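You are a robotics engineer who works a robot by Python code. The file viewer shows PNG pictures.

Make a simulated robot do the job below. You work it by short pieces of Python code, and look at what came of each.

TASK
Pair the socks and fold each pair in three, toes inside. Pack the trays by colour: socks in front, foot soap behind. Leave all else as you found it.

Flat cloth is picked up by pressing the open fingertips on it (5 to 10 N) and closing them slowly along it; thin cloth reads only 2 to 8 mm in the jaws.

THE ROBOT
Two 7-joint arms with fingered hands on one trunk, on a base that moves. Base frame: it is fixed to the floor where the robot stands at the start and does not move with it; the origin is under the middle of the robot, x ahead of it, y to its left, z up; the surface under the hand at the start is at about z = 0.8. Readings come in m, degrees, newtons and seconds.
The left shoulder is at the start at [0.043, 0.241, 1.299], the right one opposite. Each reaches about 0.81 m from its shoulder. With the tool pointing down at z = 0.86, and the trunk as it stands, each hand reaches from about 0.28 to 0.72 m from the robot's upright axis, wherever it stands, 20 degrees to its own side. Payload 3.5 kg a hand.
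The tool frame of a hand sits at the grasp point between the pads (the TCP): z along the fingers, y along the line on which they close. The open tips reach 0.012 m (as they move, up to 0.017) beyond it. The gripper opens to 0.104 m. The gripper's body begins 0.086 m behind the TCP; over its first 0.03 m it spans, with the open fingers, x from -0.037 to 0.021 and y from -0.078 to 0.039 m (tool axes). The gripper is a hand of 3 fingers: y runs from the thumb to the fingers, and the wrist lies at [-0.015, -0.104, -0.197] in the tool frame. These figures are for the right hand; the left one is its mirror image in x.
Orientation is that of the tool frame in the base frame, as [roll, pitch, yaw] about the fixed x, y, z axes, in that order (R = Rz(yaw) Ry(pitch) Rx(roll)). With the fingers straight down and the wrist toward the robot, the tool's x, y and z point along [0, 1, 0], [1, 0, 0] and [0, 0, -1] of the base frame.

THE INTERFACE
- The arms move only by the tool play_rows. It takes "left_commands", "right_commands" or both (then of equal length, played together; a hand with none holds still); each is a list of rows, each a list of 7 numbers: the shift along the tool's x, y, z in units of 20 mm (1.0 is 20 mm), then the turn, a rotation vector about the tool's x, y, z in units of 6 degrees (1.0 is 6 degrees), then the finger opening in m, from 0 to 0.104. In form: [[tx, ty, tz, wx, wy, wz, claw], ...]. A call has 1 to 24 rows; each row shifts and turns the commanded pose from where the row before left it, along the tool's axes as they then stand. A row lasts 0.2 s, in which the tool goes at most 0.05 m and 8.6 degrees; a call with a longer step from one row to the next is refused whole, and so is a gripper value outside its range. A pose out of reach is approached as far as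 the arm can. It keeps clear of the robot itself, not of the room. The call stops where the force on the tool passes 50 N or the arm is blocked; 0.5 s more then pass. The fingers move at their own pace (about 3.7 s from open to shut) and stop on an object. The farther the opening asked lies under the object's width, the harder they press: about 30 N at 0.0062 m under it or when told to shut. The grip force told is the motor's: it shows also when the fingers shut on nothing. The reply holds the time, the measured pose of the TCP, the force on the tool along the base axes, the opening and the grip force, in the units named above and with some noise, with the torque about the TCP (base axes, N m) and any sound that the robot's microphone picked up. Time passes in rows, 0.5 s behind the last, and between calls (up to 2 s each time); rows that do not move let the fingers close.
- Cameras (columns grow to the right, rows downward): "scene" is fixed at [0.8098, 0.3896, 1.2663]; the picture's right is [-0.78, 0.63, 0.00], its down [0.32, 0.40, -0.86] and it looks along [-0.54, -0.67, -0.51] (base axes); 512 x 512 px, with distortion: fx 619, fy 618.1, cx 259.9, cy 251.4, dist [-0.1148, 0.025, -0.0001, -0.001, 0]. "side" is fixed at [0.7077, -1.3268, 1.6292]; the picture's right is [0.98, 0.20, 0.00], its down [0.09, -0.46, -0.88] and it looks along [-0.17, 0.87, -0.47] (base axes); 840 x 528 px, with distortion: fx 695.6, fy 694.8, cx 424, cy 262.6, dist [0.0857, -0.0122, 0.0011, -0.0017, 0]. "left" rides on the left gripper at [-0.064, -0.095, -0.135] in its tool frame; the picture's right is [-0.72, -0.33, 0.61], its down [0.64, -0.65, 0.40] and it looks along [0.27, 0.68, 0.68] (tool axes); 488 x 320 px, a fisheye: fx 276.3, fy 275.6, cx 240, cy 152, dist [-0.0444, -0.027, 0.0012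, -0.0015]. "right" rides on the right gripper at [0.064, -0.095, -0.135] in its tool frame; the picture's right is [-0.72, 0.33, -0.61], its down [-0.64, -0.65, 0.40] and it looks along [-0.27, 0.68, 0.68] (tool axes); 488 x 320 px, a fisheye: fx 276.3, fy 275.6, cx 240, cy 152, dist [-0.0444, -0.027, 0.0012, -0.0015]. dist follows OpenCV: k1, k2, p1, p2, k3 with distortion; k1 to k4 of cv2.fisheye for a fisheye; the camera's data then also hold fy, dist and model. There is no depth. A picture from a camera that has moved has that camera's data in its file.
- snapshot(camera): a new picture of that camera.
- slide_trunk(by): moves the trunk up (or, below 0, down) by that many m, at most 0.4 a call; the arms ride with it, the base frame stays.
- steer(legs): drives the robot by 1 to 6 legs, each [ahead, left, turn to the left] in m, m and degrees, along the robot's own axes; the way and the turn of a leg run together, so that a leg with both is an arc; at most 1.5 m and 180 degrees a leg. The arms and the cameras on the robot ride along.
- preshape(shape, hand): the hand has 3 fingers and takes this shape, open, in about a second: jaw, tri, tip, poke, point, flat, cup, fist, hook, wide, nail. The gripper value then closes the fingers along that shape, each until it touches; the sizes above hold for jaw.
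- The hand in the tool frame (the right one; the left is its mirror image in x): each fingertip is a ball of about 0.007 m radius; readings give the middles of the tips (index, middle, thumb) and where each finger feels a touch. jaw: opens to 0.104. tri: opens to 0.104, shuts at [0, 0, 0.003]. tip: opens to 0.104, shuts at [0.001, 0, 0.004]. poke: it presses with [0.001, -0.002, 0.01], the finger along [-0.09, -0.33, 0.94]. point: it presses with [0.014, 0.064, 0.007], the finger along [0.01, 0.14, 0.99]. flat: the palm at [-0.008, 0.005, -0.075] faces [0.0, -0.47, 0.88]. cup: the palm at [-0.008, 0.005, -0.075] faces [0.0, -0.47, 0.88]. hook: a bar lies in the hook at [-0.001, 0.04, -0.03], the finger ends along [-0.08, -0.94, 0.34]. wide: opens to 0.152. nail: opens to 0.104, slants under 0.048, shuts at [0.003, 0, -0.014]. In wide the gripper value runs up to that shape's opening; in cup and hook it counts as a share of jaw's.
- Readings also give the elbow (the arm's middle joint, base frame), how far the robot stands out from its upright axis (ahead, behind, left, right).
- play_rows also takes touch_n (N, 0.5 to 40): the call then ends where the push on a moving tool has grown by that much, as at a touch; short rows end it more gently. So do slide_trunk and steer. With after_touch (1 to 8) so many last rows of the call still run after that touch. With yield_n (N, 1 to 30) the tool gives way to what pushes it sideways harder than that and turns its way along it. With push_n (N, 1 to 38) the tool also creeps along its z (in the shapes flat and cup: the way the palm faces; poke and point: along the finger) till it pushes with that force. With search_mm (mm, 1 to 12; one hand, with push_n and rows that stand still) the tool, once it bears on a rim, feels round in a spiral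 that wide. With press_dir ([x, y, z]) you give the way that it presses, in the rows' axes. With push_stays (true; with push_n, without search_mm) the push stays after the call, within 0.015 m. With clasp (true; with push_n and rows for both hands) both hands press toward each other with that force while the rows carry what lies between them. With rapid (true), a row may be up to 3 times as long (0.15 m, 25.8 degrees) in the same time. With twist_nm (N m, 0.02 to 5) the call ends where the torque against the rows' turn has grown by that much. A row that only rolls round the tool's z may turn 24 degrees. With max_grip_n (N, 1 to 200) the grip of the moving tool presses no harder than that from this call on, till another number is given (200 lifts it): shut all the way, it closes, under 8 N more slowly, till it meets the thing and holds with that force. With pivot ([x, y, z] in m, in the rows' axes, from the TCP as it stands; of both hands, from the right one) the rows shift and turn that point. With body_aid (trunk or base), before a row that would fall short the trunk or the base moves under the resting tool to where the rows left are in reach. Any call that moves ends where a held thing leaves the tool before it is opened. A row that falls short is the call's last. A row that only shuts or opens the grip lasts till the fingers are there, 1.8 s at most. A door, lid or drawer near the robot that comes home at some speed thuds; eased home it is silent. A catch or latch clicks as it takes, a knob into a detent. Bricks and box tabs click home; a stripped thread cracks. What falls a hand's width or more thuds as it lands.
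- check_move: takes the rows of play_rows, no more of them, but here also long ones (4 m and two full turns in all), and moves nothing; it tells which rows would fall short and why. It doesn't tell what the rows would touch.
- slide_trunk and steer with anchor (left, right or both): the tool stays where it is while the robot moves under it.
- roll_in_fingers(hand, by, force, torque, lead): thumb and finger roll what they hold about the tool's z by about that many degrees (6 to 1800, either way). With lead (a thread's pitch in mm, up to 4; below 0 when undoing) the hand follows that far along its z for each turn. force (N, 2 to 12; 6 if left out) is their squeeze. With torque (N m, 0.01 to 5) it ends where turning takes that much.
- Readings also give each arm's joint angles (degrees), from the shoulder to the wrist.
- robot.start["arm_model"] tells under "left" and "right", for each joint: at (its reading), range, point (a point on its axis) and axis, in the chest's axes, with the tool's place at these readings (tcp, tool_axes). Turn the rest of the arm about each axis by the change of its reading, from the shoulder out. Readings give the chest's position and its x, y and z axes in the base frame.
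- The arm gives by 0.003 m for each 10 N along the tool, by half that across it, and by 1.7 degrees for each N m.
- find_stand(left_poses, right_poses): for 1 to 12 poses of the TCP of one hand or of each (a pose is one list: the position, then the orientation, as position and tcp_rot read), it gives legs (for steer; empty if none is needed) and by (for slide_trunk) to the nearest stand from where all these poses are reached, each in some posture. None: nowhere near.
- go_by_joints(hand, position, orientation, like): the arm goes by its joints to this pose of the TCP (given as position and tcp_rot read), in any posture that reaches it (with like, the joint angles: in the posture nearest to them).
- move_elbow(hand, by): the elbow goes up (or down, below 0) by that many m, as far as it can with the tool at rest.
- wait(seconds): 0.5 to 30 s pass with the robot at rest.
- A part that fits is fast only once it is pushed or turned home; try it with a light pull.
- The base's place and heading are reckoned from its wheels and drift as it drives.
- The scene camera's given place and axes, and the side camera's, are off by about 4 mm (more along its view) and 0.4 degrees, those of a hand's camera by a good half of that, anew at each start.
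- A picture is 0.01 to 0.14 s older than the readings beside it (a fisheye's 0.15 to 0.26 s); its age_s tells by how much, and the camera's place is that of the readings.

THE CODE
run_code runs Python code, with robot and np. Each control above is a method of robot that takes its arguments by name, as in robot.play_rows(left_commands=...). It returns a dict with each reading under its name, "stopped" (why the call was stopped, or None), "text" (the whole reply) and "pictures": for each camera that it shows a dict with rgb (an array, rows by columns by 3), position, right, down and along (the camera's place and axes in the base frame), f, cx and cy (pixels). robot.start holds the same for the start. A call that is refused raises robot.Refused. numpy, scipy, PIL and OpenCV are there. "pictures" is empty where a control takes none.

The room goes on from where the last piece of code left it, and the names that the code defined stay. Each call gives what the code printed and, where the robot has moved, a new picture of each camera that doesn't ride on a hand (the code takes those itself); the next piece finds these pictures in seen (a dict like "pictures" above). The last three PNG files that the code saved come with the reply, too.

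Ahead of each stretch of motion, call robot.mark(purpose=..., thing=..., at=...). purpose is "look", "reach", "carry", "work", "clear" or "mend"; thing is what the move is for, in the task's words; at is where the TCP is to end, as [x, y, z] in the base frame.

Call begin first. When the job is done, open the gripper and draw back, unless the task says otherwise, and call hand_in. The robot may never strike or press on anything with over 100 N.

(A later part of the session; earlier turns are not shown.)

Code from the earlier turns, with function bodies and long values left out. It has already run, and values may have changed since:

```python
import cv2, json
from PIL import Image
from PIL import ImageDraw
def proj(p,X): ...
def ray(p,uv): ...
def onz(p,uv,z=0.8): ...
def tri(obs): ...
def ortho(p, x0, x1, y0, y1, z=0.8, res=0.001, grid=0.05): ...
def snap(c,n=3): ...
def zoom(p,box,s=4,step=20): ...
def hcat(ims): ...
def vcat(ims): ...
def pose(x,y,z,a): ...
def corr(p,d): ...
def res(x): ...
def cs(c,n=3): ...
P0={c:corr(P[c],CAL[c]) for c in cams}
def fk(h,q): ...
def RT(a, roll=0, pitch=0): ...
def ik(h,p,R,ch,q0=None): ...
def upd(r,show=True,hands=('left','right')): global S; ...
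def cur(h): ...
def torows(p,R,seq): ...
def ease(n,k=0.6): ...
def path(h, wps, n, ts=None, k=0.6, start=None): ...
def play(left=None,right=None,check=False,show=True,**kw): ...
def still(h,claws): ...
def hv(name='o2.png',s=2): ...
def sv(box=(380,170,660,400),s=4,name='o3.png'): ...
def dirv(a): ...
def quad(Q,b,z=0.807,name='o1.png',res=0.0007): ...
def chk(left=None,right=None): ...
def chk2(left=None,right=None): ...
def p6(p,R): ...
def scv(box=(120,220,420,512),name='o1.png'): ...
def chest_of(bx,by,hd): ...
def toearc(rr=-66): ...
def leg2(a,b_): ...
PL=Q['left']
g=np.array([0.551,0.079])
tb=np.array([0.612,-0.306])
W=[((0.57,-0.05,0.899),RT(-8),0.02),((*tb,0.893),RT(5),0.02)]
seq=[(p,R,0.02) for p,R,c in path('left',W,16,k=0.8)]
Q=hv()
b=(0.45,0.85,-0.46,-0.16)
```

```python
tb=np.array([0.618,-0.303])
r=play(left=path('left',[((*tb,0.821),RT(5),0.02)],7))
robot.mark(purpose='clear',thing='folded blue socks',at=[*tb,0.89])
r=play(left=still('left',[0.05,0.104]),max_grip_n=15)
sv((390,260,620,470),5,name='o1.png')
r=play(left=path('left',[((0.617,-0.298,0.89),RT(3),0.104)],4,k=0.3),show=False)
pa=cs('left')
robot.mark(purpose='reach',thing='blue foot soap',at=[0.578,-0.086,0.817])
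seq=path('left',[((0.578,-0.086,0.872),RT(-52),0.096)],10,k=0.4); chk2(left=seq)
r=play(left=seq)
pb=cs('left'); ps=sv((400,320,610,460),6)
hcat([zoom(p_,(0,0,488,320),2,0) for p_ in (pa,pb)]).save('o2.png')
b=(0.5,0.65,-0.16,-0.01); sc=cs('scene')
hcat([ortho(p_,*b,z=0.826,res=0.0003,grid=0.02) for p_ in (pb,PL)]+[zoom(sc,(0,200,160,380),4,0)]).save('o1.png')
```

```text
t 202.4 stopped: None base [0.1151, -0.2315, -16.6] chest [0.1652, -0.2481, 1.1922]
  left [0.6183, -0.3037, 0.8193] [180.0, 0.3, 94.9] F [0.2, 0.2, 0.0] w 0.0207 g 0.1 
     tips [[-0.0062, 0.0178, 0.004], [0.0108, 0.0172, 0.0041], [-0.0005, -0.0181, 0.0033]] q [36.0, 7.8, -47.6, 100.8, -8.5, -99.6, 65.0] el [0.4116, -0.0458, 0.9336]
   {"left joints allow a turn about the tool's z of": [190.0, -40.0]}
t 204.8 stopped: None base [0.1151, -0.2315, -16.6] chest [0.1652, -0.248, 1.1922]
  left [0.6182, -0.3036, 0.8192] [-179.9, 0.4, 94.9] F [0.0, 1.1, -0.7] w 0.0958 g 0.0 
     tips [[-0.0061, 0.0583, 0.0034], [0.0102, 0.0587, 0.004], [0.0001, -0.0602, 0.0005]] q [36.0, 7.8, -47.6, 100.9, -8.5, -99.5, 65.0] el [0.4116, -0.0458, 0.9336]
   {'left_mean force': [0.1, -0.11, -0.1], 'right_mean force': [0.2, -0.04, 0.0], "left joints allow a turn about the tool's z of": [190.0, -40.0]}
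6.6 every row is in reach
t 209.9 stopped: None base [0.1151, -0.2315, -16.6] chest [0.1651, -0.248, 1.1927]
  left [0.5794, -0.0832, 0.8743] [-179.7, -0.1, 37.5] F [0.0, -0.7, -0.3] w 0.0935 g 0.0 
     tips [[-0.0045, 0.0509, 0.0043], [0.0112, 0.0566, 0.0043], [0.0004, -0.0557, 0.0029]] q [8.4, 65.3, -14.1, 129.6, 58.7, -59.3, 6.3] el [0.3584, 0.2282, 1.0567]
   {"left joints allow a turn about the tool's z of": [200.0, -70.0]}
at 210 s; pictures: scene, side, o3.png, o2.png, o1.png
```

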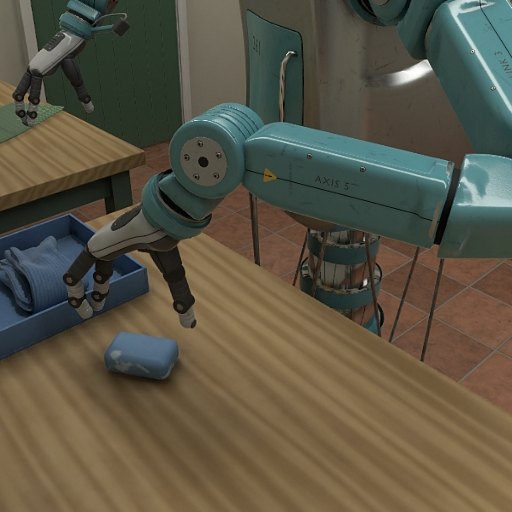

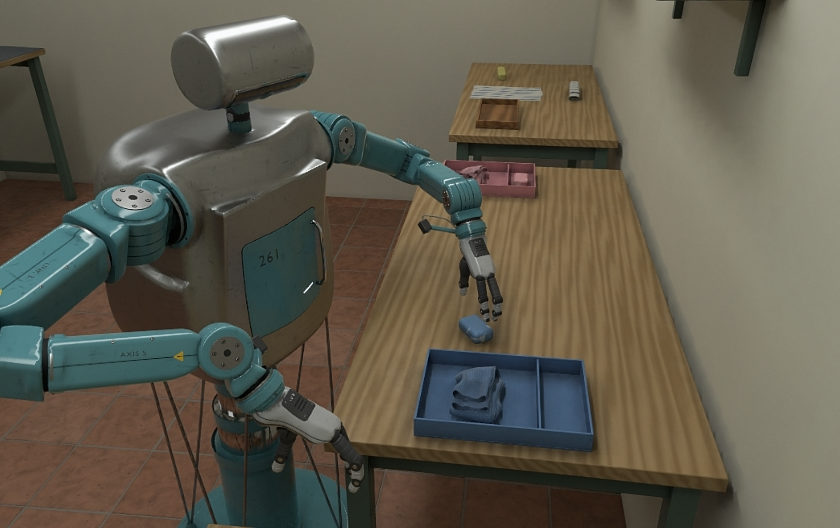

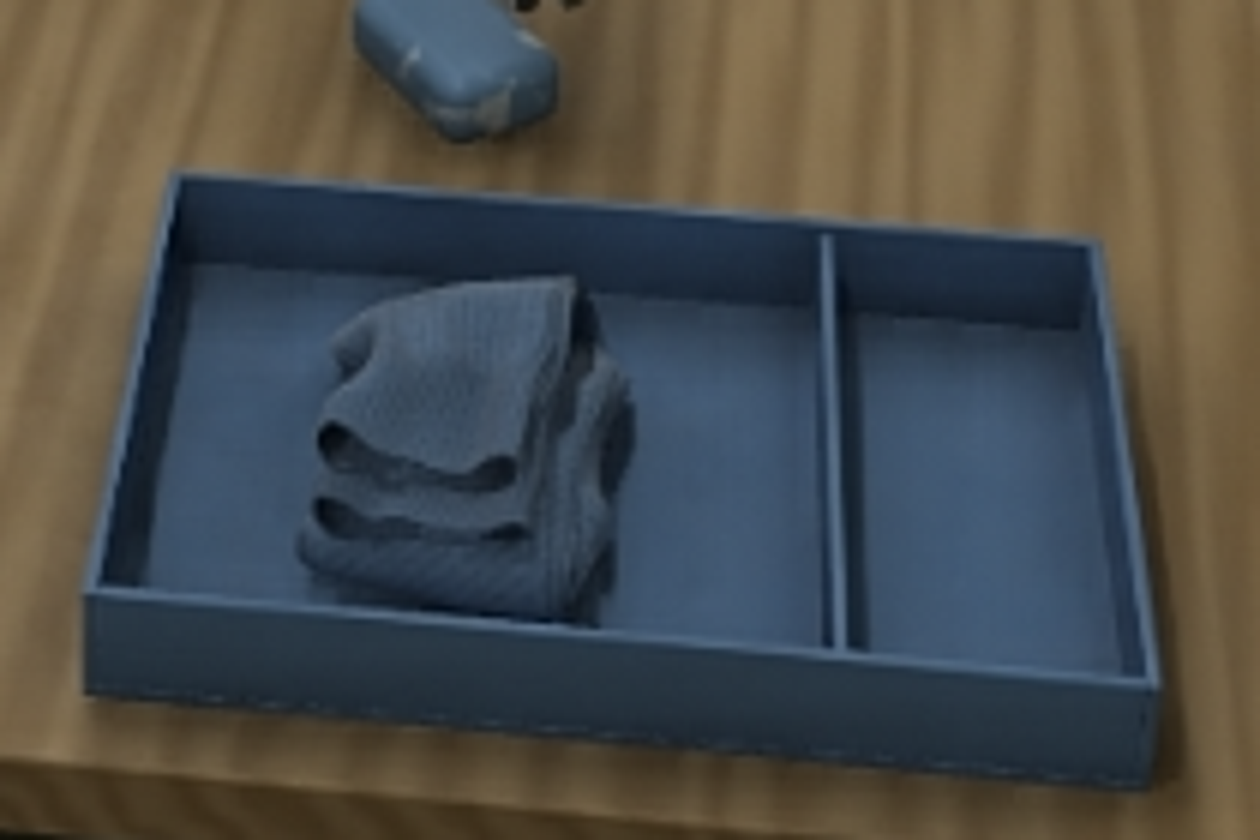

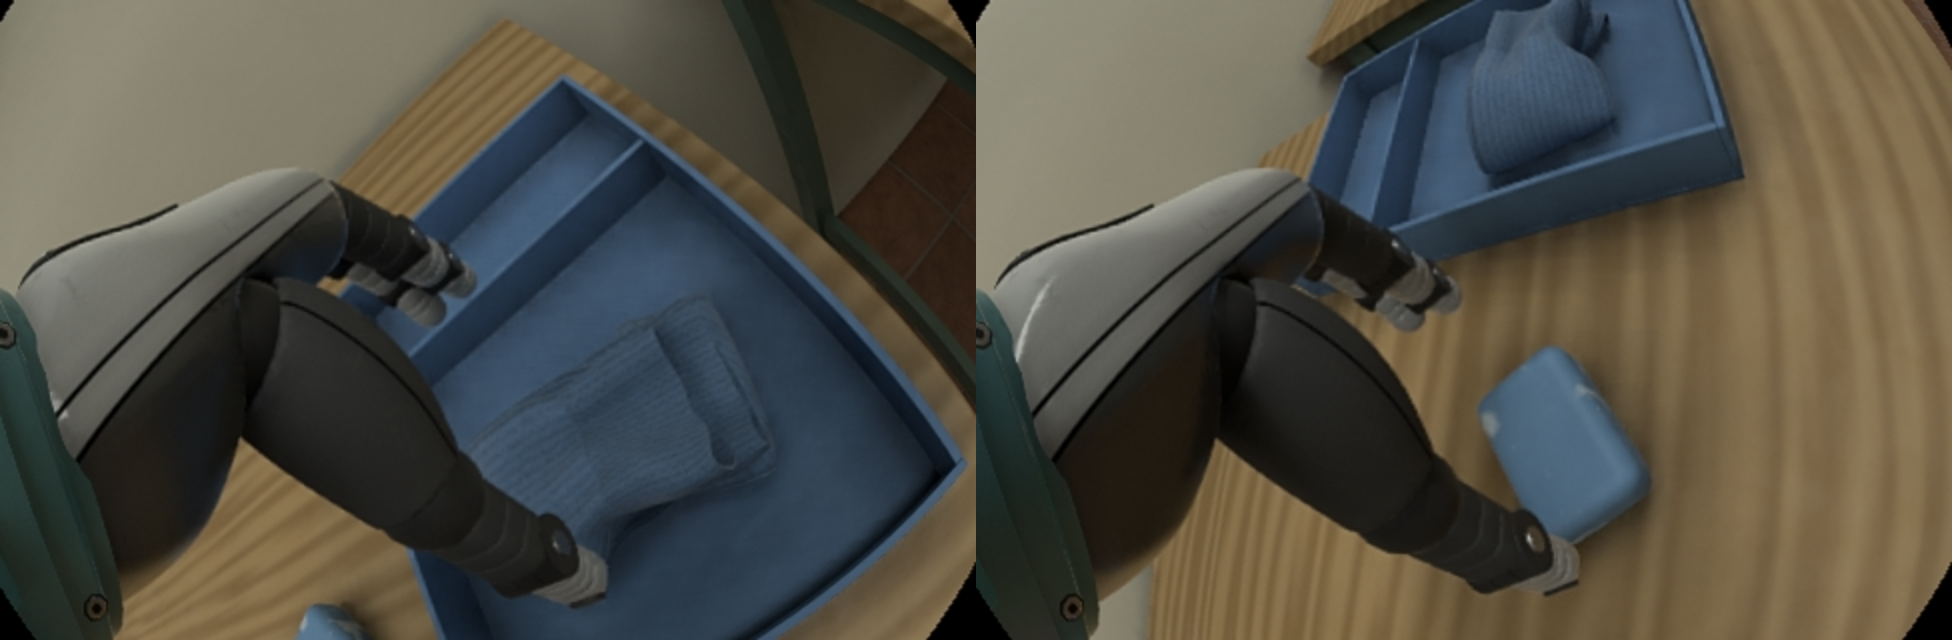

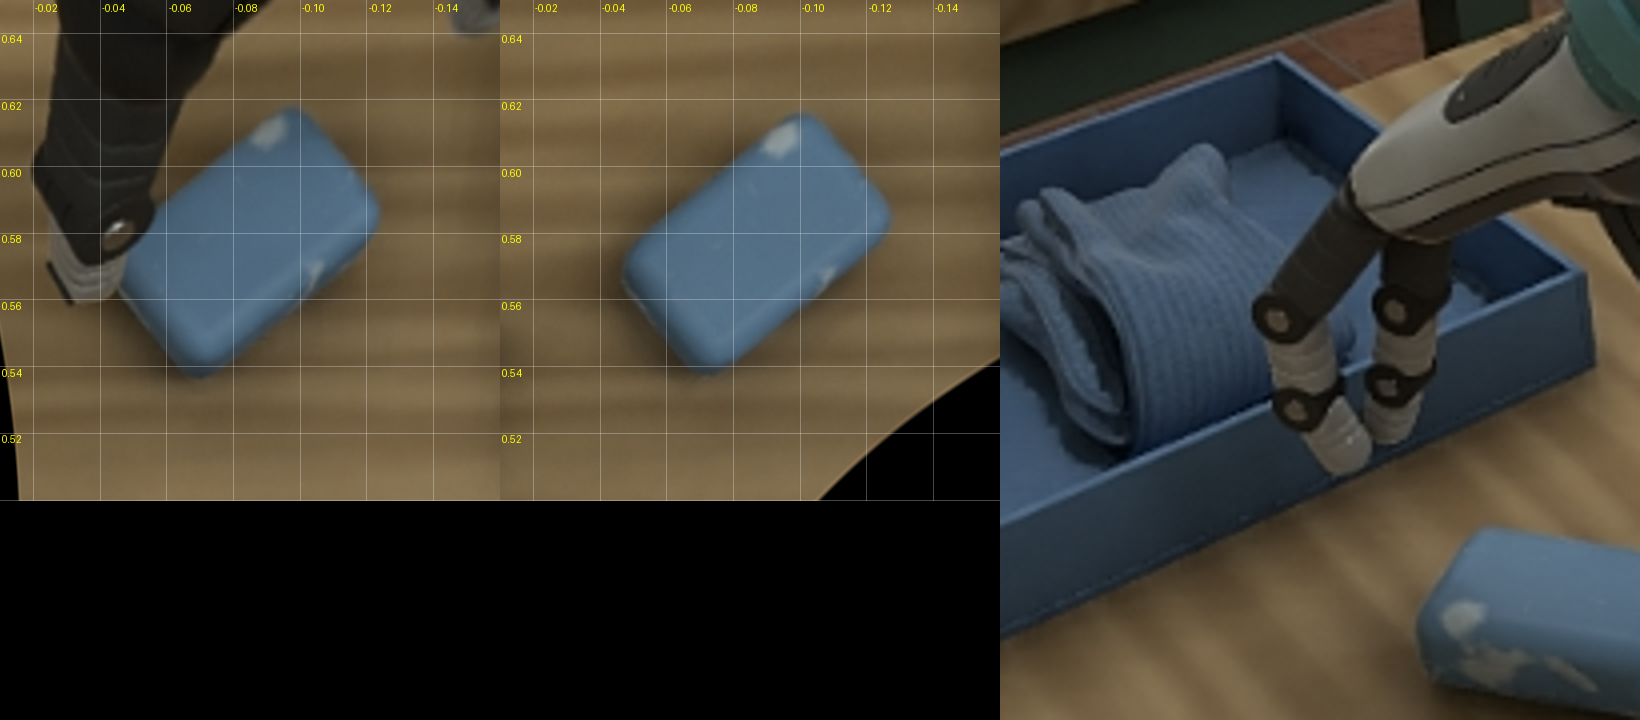

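```python
PB1=pb
g=np.array([0.578,-0.0855])
r=play(left=path('left',[((*g,0.819),RT(-52),0.096)],5))
r=play(left=still('left',[0.066,0.066]),max_grip_n=10)
Q=hv()
tsb=np.array([0.767,-0.285])
W=[((*(g+[0.008,-0.006]),0.87),RT(-54),0.066),((*tsb,0.88),RT(-85.5),0.066)]
seq=path('left',W,14,[0.3,1],k=0.6)
chk2(left=seq+[((*tsb,0.82),RT(-85.5),0.066)])
```

```text
t 211.2 stopped: None base [0.1151, -0.2315, -16.6] chest [0.1651, -0.248, 1.1927]
  left [0.5765, -0.0865, 0.8177] [-179.7, -0.1, 37.9] F [-0.2, -0.7, 0.1] w 0.0935 g 0.0 
     tips [[-0.0059, 0.0514, 0.0051], [0.0112, 0.0566, 0.0043], [0.0004, -0.0557, 0.0029]] q [5.3, 59.9, -19.0, 124.0, 51.2, -54.0, 3.5] el [0.3449, 0.2184, 1.0274]
   {'left_touch': [[-0.0073, 0.0394, -0.011], None, None], "left joints allow a turn about the tool's z of": [200.0, -110.0]}
t 212.7 stopped: None base [0.1151, -0.2315, -16.6] chest [0.1651, -0.2479, 1.1927]
  left [0.5764, -0.0863, 0.8175] [-179.7, -0.2, 38.1] F [0.0, 0.0, 1.0] w 0.0741 g 10.5 
     tips [[-0.0062, 0.0477, 0.0059], [0.0121, 0.0448, 0.0041], [-0.0017, -0.04, 0.0031]] q [5.3, 59.9, -19.0, 124.0, 51.1, -54.0, 3.5] el [0.3449, 0.2184, 1.0274]
   {'left_mean force': [0.11, -0.22, 0.13], 'left_touch': [[-0.0069, 0.0407, -0.0104], [0.0105, 0.0397, 0.0038], [-0.0006, -0.0352, 0.0036]], 'right_mean force': [0.08, -0.14, -0.1], "left joints allow a turn about the tool's z of": [200.0, -110.0]}
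4.2 every row is in reach
at 213 s; pictures: scene, side, o2.png
```

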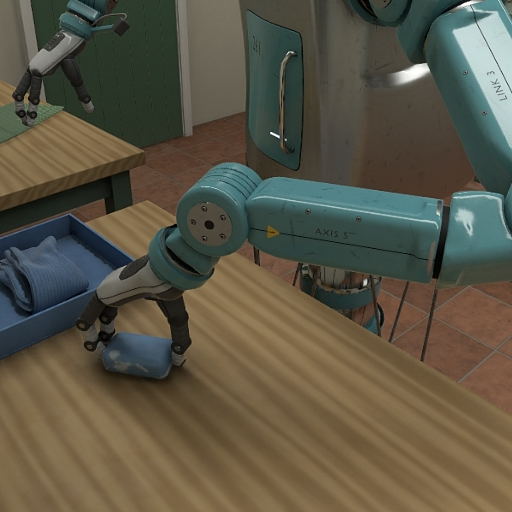

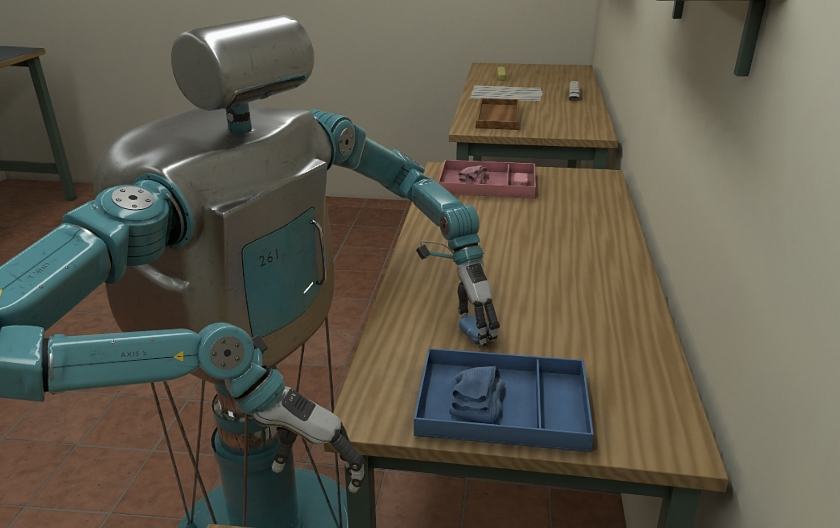

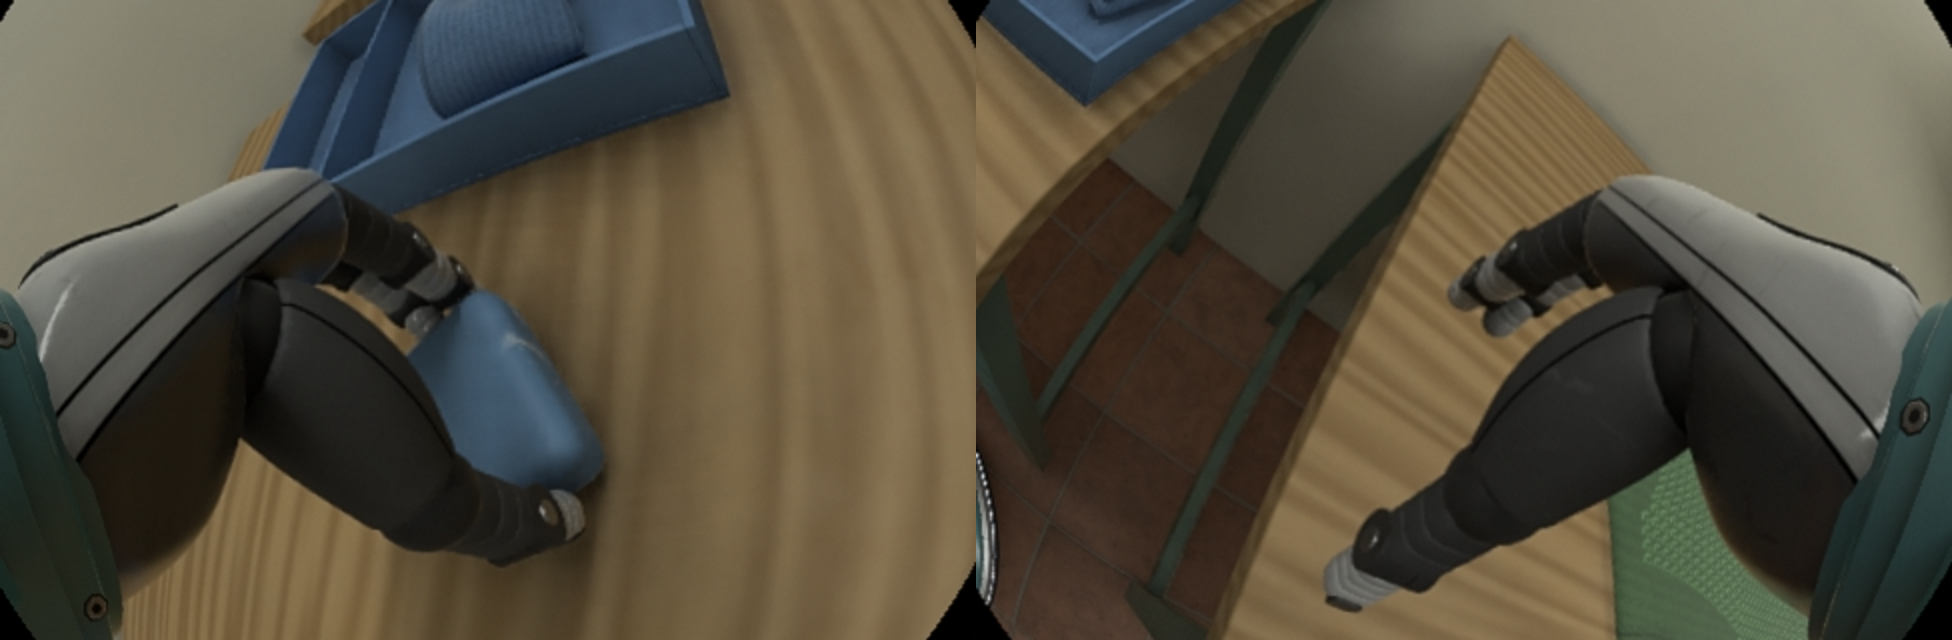

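```python
robot.mark(purpose='carry',thing='blue foot soap',at=[*tsb,0.822])
r=play(left=path('left',W[:1],5))
Q=hv()
ok=r['stopped'] is None and 0.068<r['left_width']<0.08 and r['left_finger_force']>7
if ok:
    r=play(left=path('left',W[1:],11,k=0.8))
    pa=cs('left'); hcat([zoom(p_,(0,0,488,320),2,0) for p_ in (Q['left'],pa)]).save('o2.png')
    b=(0.5,0.88,-0.43,-0.16)
    hcat([ortho(pa,*b,z=z_,res=0.0005) for z_ in (0.84,0.887)]).save('o1.png')
    ps=sv((400,280,630,460),5)
```

```text
t 214.1 stopped: None base [0.1151, -0.2315, -16.6] chest [0.1652, -0.2479, 1.1927]
  left [0.587, -0.0914, 0.8704] [179.8, 0.2, 35.9] F [0.0, -0.2, -0.6] w 0.0732 g 9.7 
     tips [[-0.006, 0.0464, 0.0054], [0.0121, 0.0448, 0.0041], [-0.0001, -0.0406, 0.0033]] q [12.0, 63.2, -17.0, 127.2, 59.6, -59.7, 3.3] el [0.3663, 0.2226, 1.0476]
   {'left_touch': [[-0.0067, 0.0409, -0.0113], [0.0108, 0.04, 0.0043], [0.0006, -0.0335, 0.0035]], "left joints allow a turn about the tool's z of": [200.0, -70.0]}
t 216.7 stopped: None base [0.1151, -0.2315, -16.6] chest [0.1652, -0.248, 1.1926]
  left [0.7669, -0.2846, 0.8798] [179.9, -0.1, 4.6] F [0.3, 0.7, -0.9] w 0.0732 g 9.2 
     tips [[-0.006, 0.0464, 0.0054], [0.0121, 0.0448, 0.0041], [-0.0001, -0.0406, 0.0033]] q [69.0, 14.9, -40.2, 47.5, 71.3, -73.9, -54.7] el [0.5293, -0.0408, 1.0637]
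   {'left_touch': [[-0.0069, 0.0404, -0.011], [0.0111, 0.0401, 0.0042], [-0.0001, -0.0335, 0.0025]], "left joints allow a turn about the tool's z of": [10.0, -140.0]}
at 217 s; pictures: scene, side, o2.png, o1.png, o3.png
```

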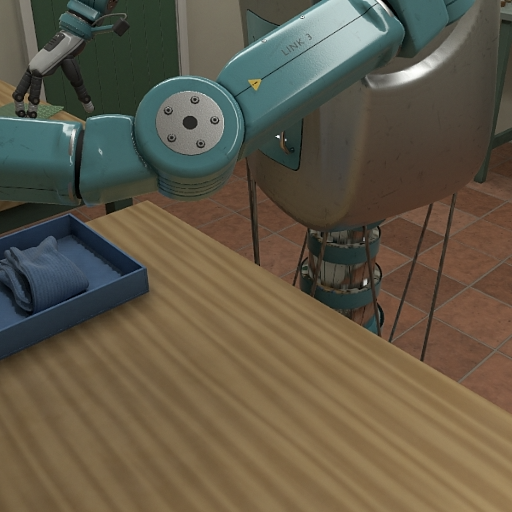

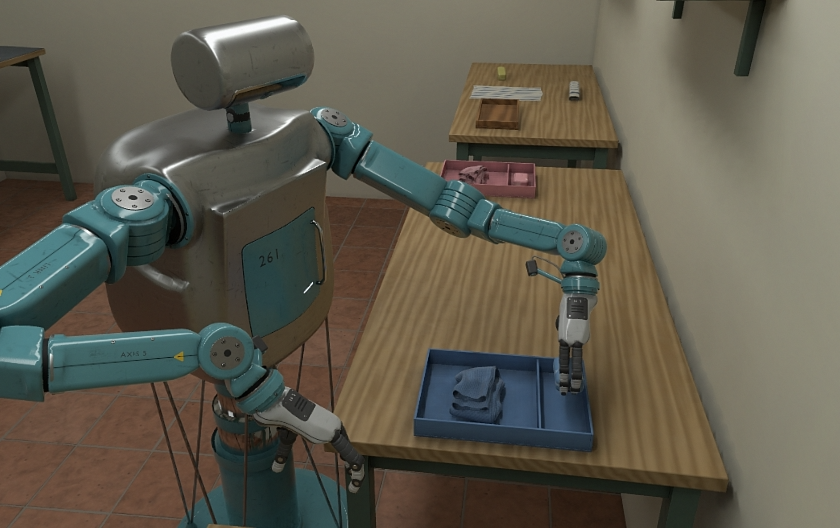

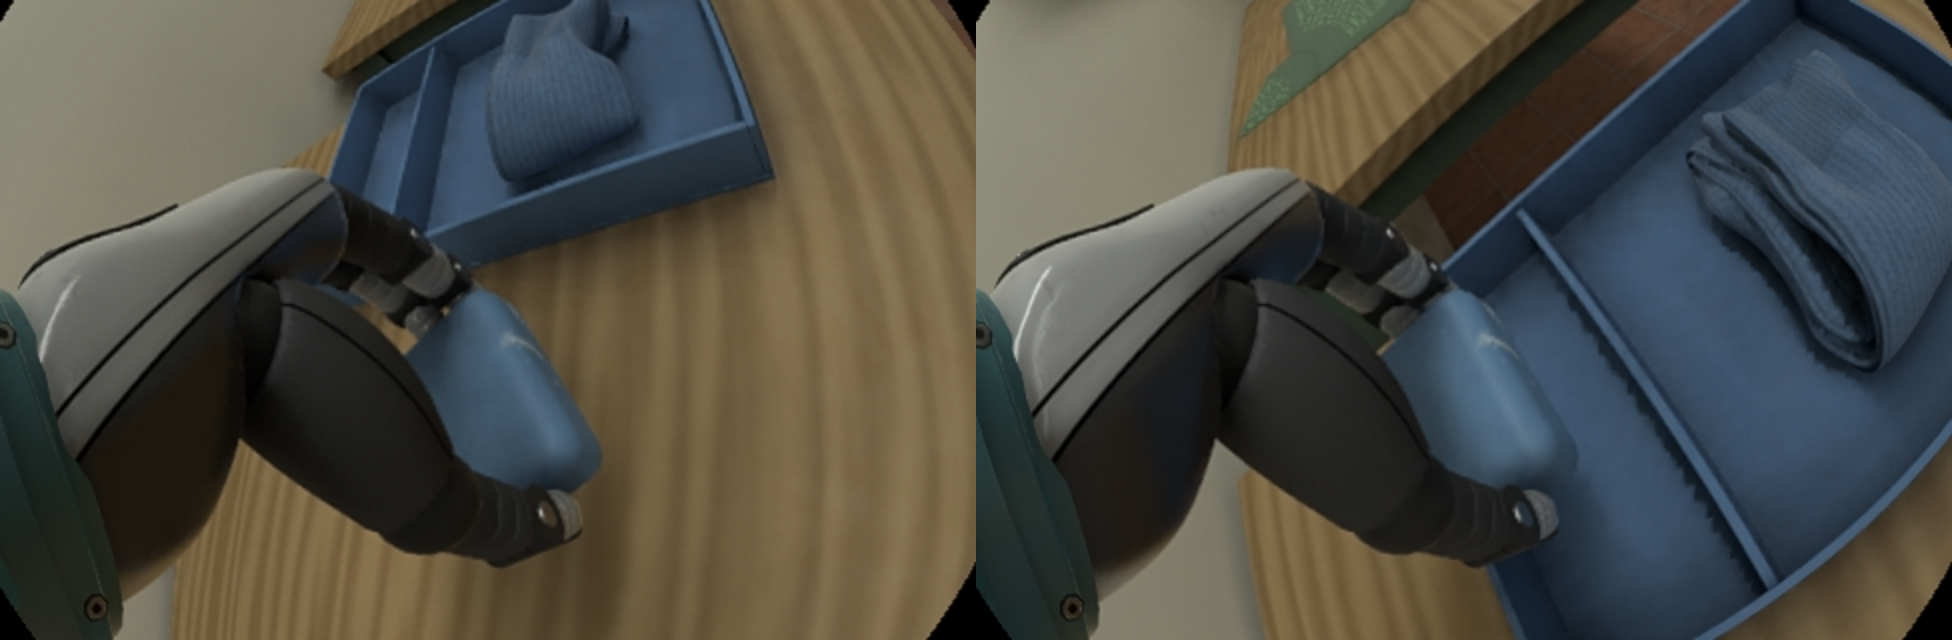

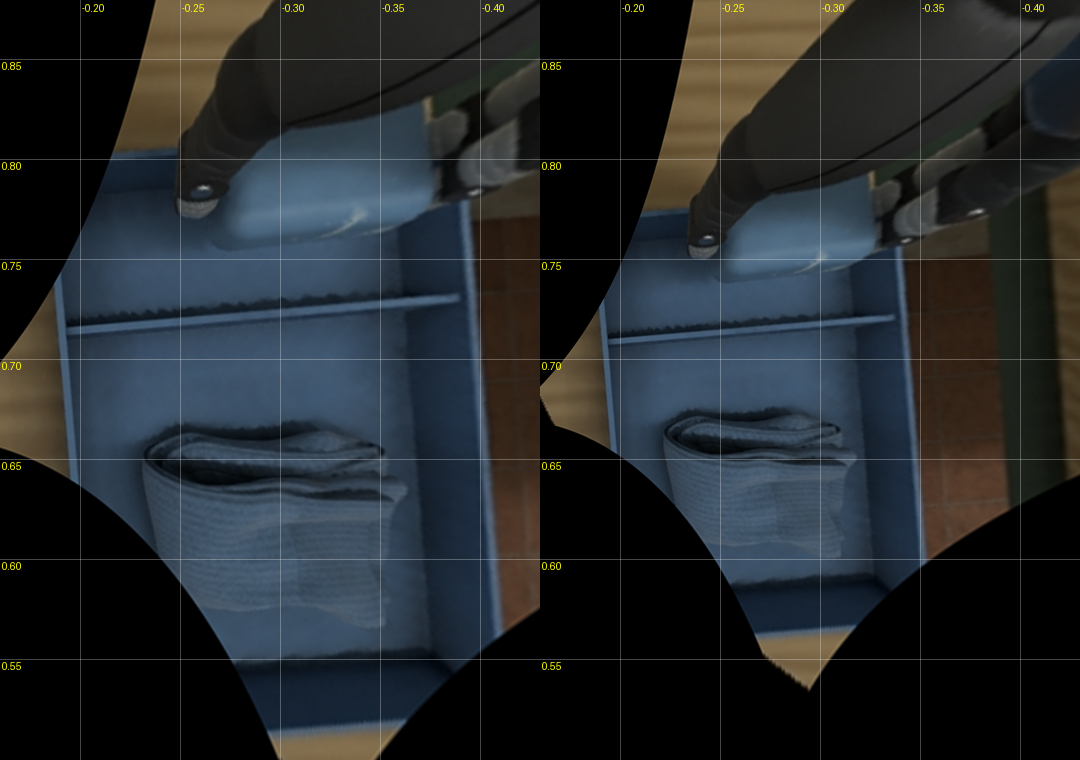

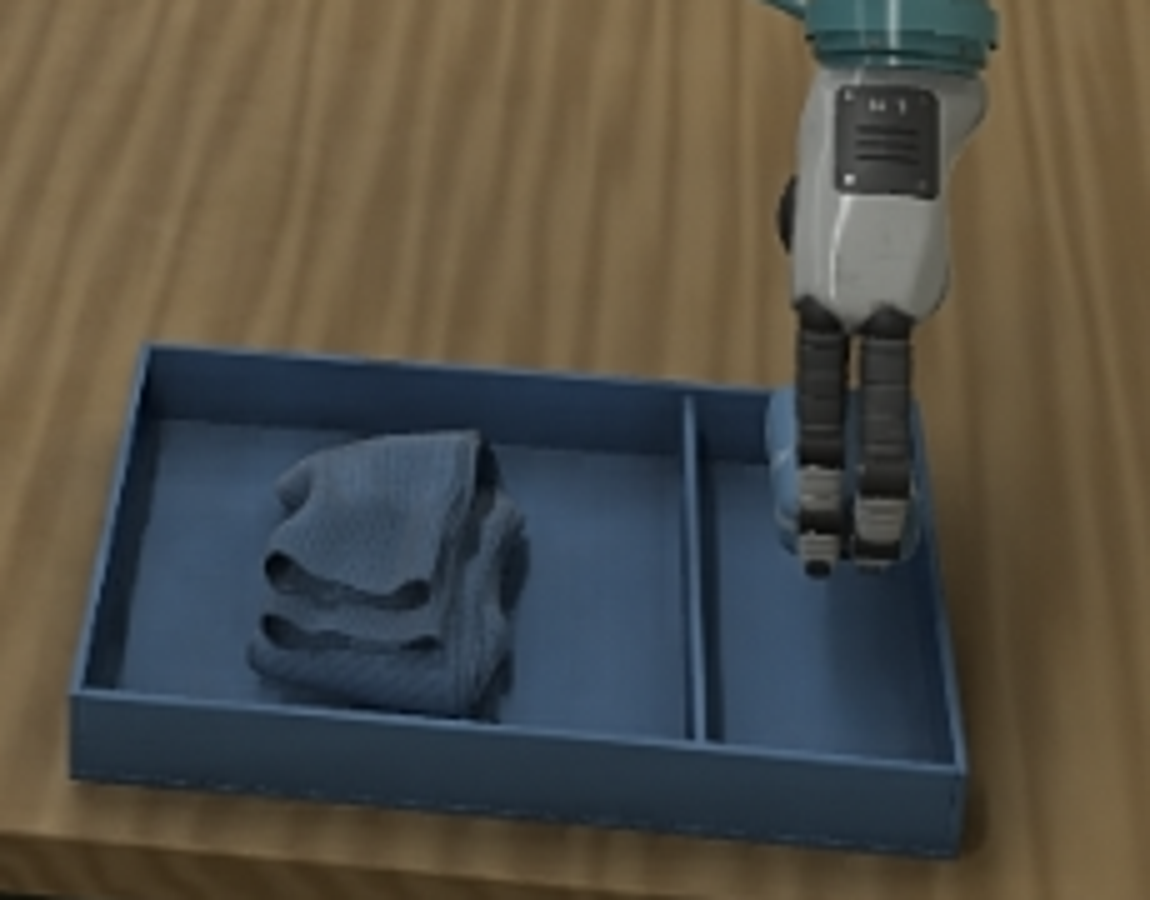

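```python
r=play(left=path('left',[((*tsb,0.836),RT(-85.5),0.066)],4),show=False)
r=play(left=path('left',[((*tsb,0.817),RT(-85.5),0.066)],7,k=0),touch_n=2)
pc=cs('left',6)
p,R=cur('left')
if p[2]<0.826:
    robot.mark(purpose='clear',thing='blue foot soap',at=[0.762,-0.28,0.89])
    r=play(left=[(p,R,0.1)]+path('left',[((0.764,-0.283,0.89),R,0.1)],4,start=(p,R,0.1),k=0.3))
pd=cs('left',6); sc=cs('scene',8)
def br(p,g=1.7):
    q=dict(p); q['rgb']=np.clip(p['rgb'].astype(float)*g,0,255).astype(np.uint8); return q
hcat([zoom(br(pc),(300,0,488,220),5,20),zoom(br(pd),(300,0,488,220),5,20)]).save('o2.png')
zoom(br(sc),(0,220,120,330),8,20).save('o1.png')
ps=sv((400,280,630,460),5)
```

```text
t 220.1 stopped: stopped in row 7 (left hand): the force on the tool changed by as much as was asked; the commanded pose now lies on the row's line, as far along as the tool got base [0.1151, -0.2315, -16.6] chest [0.165, -0.248, 1.1926]
  left [0.7654, -0.2874, 0.821] [-179.9, 0.0, 4.7] F [-0.1, -0.1, 0.8] w 0.0773 g 10.4 
     tips [[-0.0053, 0.0502, 0.0052], [0.0108, 0.0453, 0.0044], [0.0011, -0.0399, 0.0031]] q [67.6, 10.4, -39.6, 35.3, 71.1, -67.9, -63.8] el [0.5221, -0.0645, 1.0584]
   {'left_touch': [[-0.0063, 0.0397, -0.0095], [0.0104, 0.0396, 0.0041], [0.0014, -0.0343, 0.0032]], "left joints allow a turn about the tool's z of": [0.0, -130.0], 'stopped in row 7 (left hand)': "the force on the tool changed by as much as was asked; the commanded pose now lies on the row's line, as far along as the tool got"}
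t 222.4 stopped: None base [0.1151, -0.2315, -16.6] chest [0.165, -0.248, 1.1927]
  left [0.7649, -0.2826, 0.8916] [-179.8, 0.0, 4.4] F [-0.5, -0.7, 0.3] w 0.0956 g 0.1 
     tips [[-0.006, 0.054, 0.0049], [0.0112, 0.058, 0.004], [0.0007, -0.0576, 0.0023]] q [69.4, 15.2, -39.0, 49.0, 70.3, -76.1, -53.7] el [0.5307, -0.0397, 1.0691]
   {"left joints allow a turn about the tool's z of": [10.0, -150.0]}
at 222 s; pictures: scene, side, o2.png, o1.png, o3.png
```

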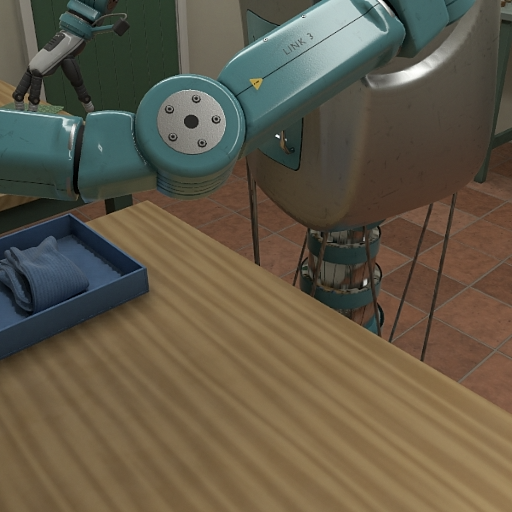

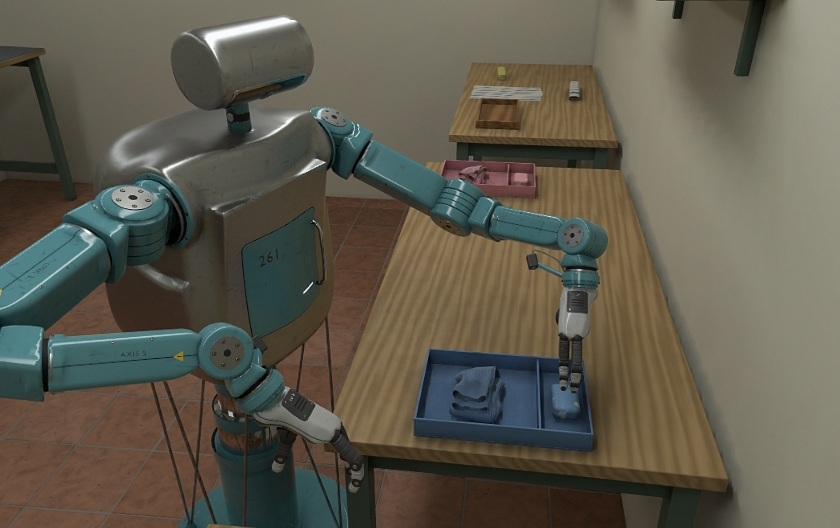

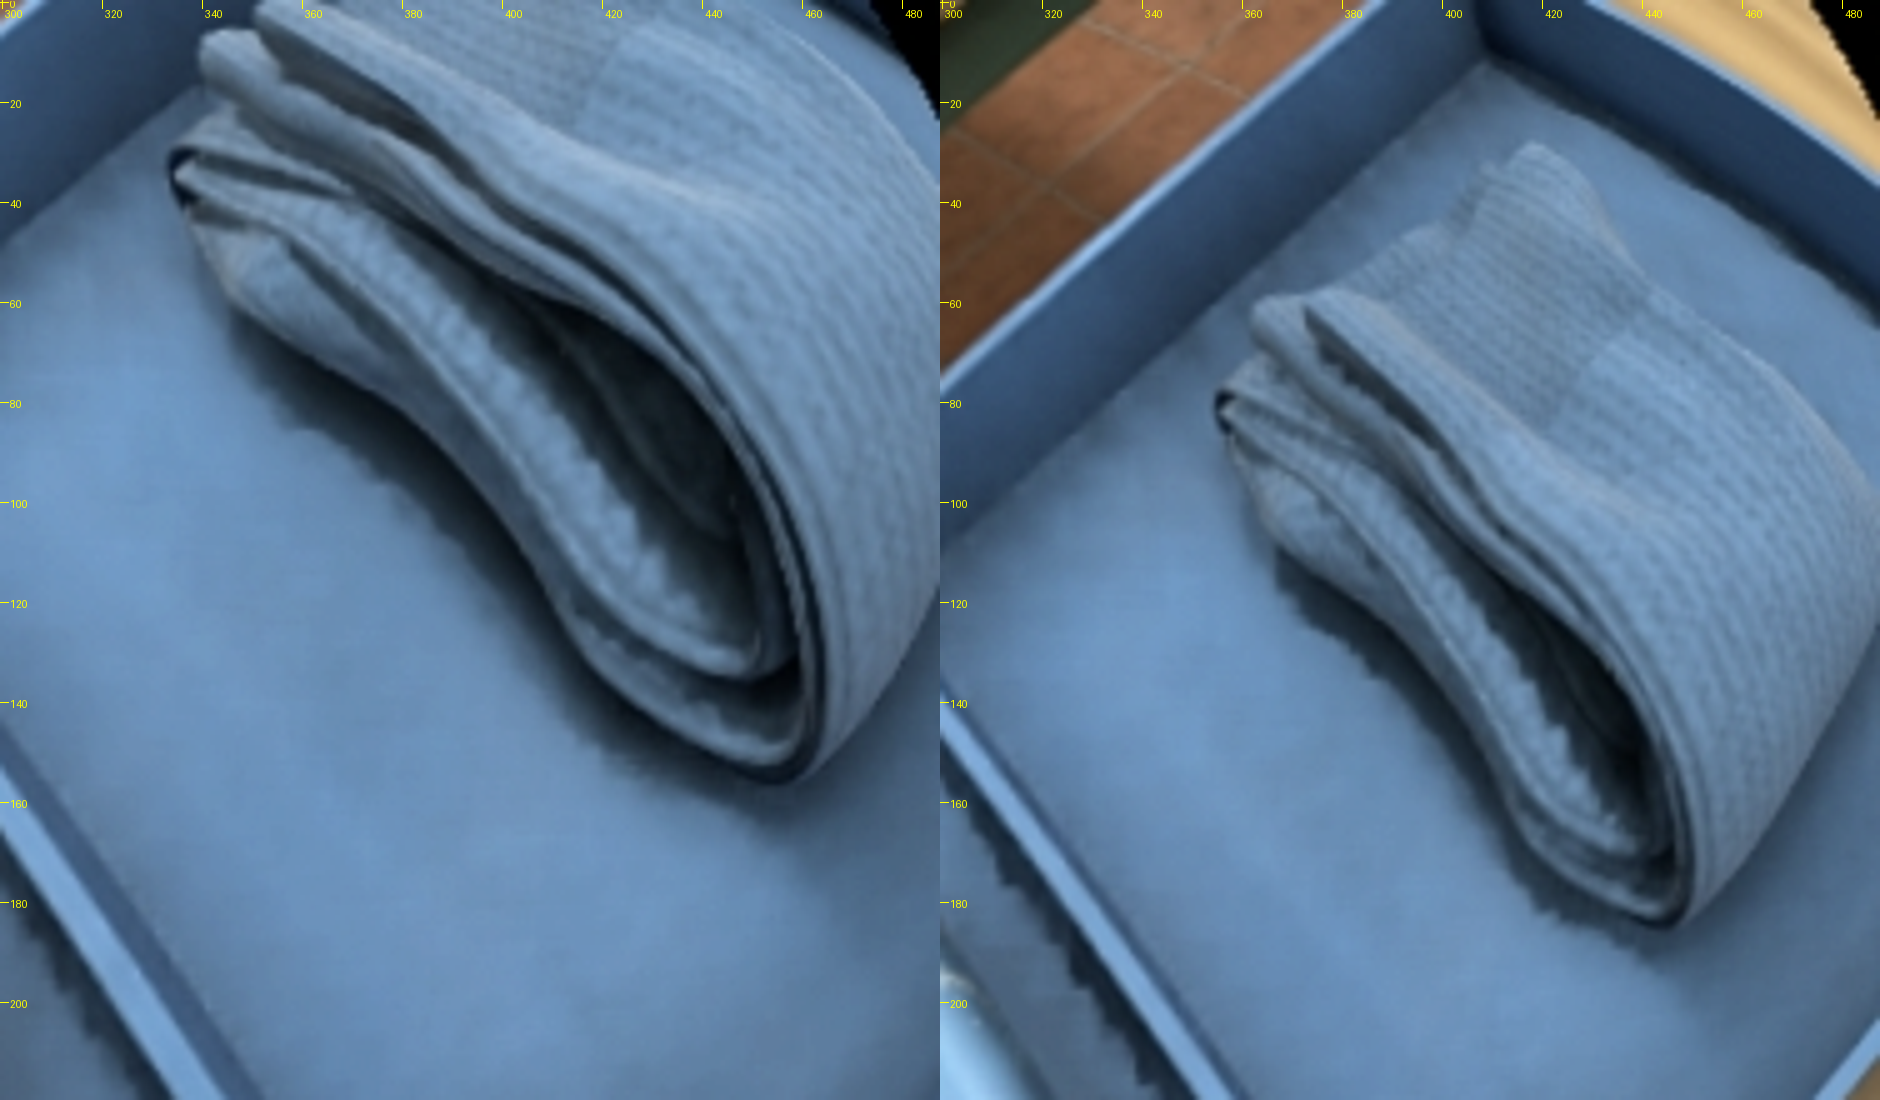

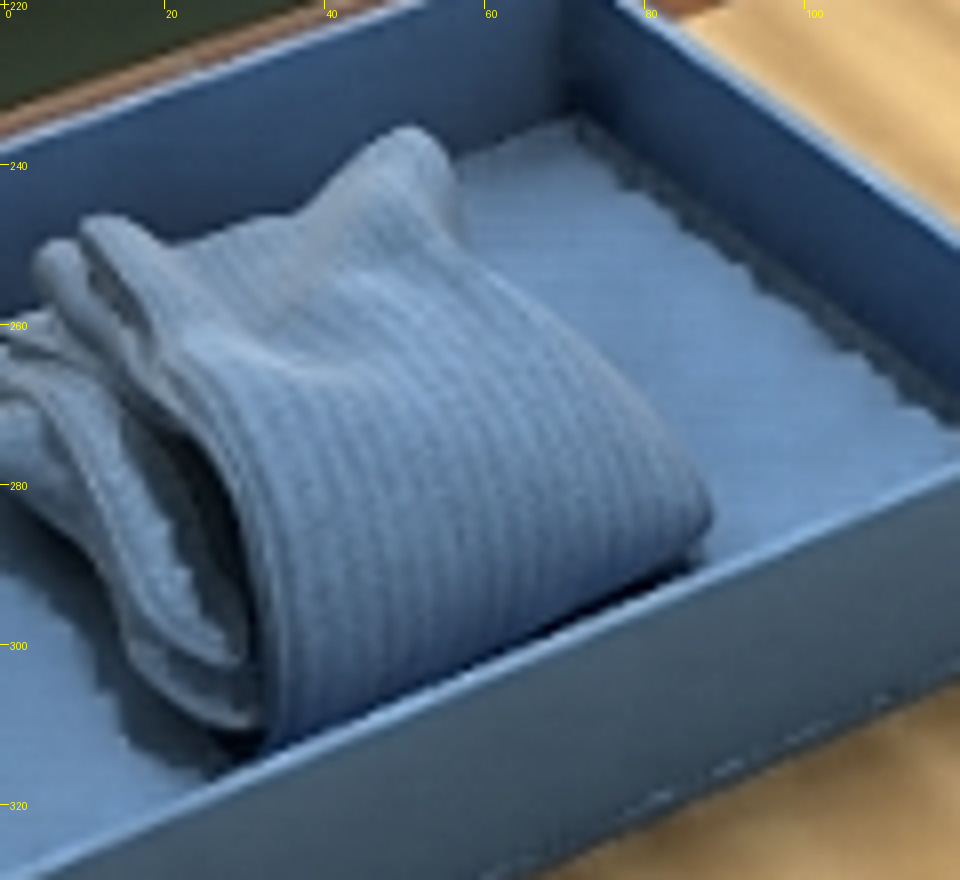

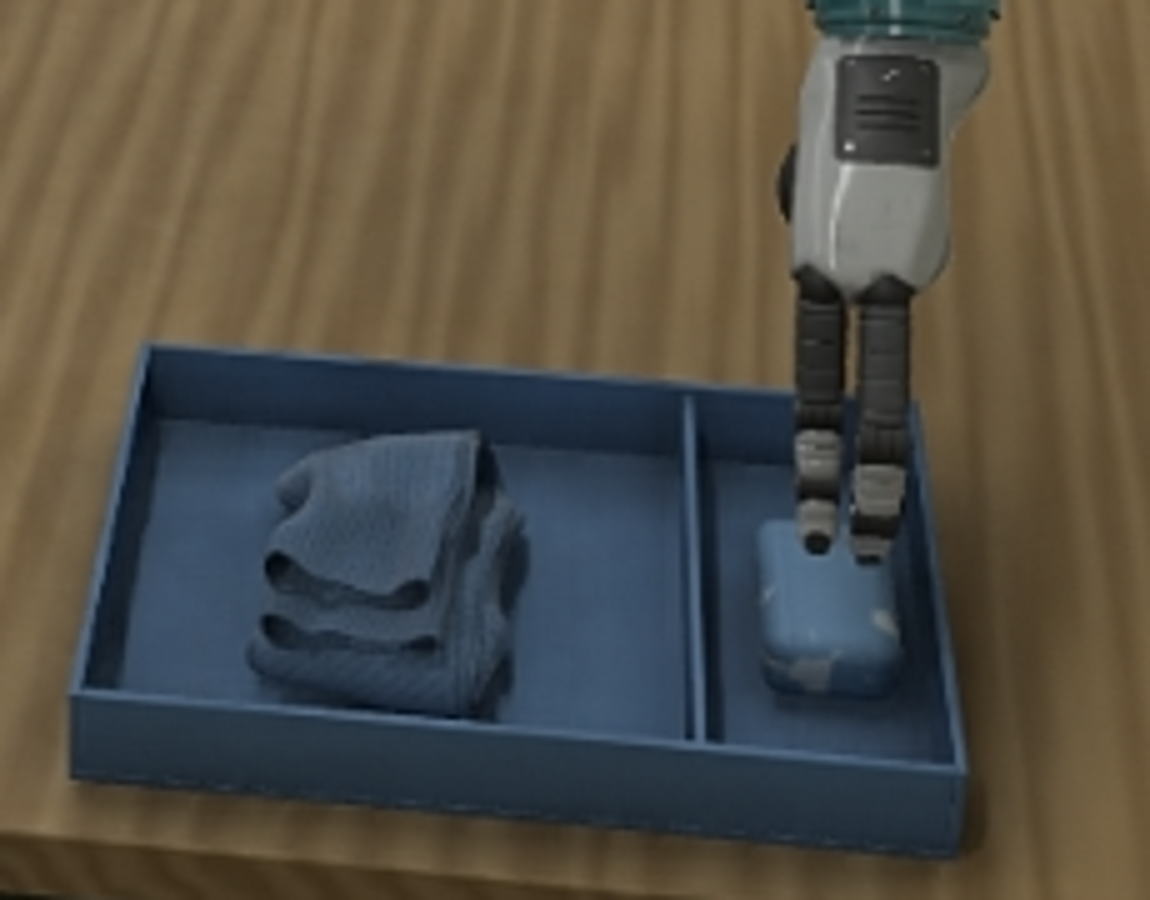

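```python
print('toe fold',tri([(pc,(334,35)),(pd,(355,82))]))
print('outer cuff corner',tri([(pc,(351,3)),(pd,(372,61))]))
print('loop end',tri([(pc,(455,155)),(pd,(444,184))]))
def vplane(p,x,y0=-0.39,y1=-0.21,z0=0.79,z1=0.88,res=0.00016):
    ys=np.arange(y0,y1,res); zs=np.arange(z1,z0,-res); Z,Y=np.meshgrid(zs,ys,indexing='ij')
    U=proj(p,np.stack([np.full_like(Y,x),Y,Z],-1)).astype(np.float32)
    im=Image.fromarray(cv2.remap(p['rgb'],U[...,0],U[...,1],cv2.INTER_CUBIC)); d=ImageDraw.Draw(im,'RGBA')
    for z in np.arange(0.8,z1,0.02): r_=(z1-z)/res; d.line([(0,r_),(im.width,r_)],fill=(255,255,255,80)); d.text((2,r_),f'{z:.2f}',fill='yellow')
    for y in np.arange(-0.38,y1,0.02): c=(y-y0)/res; d.line([(c,0),(c,im.height)],fill=(255,255,255,80)); d.text((c,2),f'{y:.2f}',fill='yellow')
    return im
vcat([vplane(br(pc,2),0.645),vplane(br(pd,2),0.645)]).save('o1.png')
ps=cs('side',6)
df=np.abs(ps['rgb'].astype(int)-P0['side']['rgb'].astype(int)).sum(2)
Image.fromarray(np.clip(df*3,0,255).astype(np.uint8)).resize((1260,792)).save('o2.png')
```

```text
toe fold (array([ 0.64664438, -0.37899461,  0.80880976]), [array([-0.6,  0.3]), array([ 0.5, -0.2])])
outer cuff corner (array([ 0.62609969, -0.35958763,  0.83922495]), [array([-1. ,  0.3]), array([ 0.8, -0.2])])
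loop end (array([ 0.64098144, -0.24256281,  0.79472483]), [array([-0.5, -0.2]), array([0.3, 0.2])])
at 222 s; pictures: o1.png, o2.png
```

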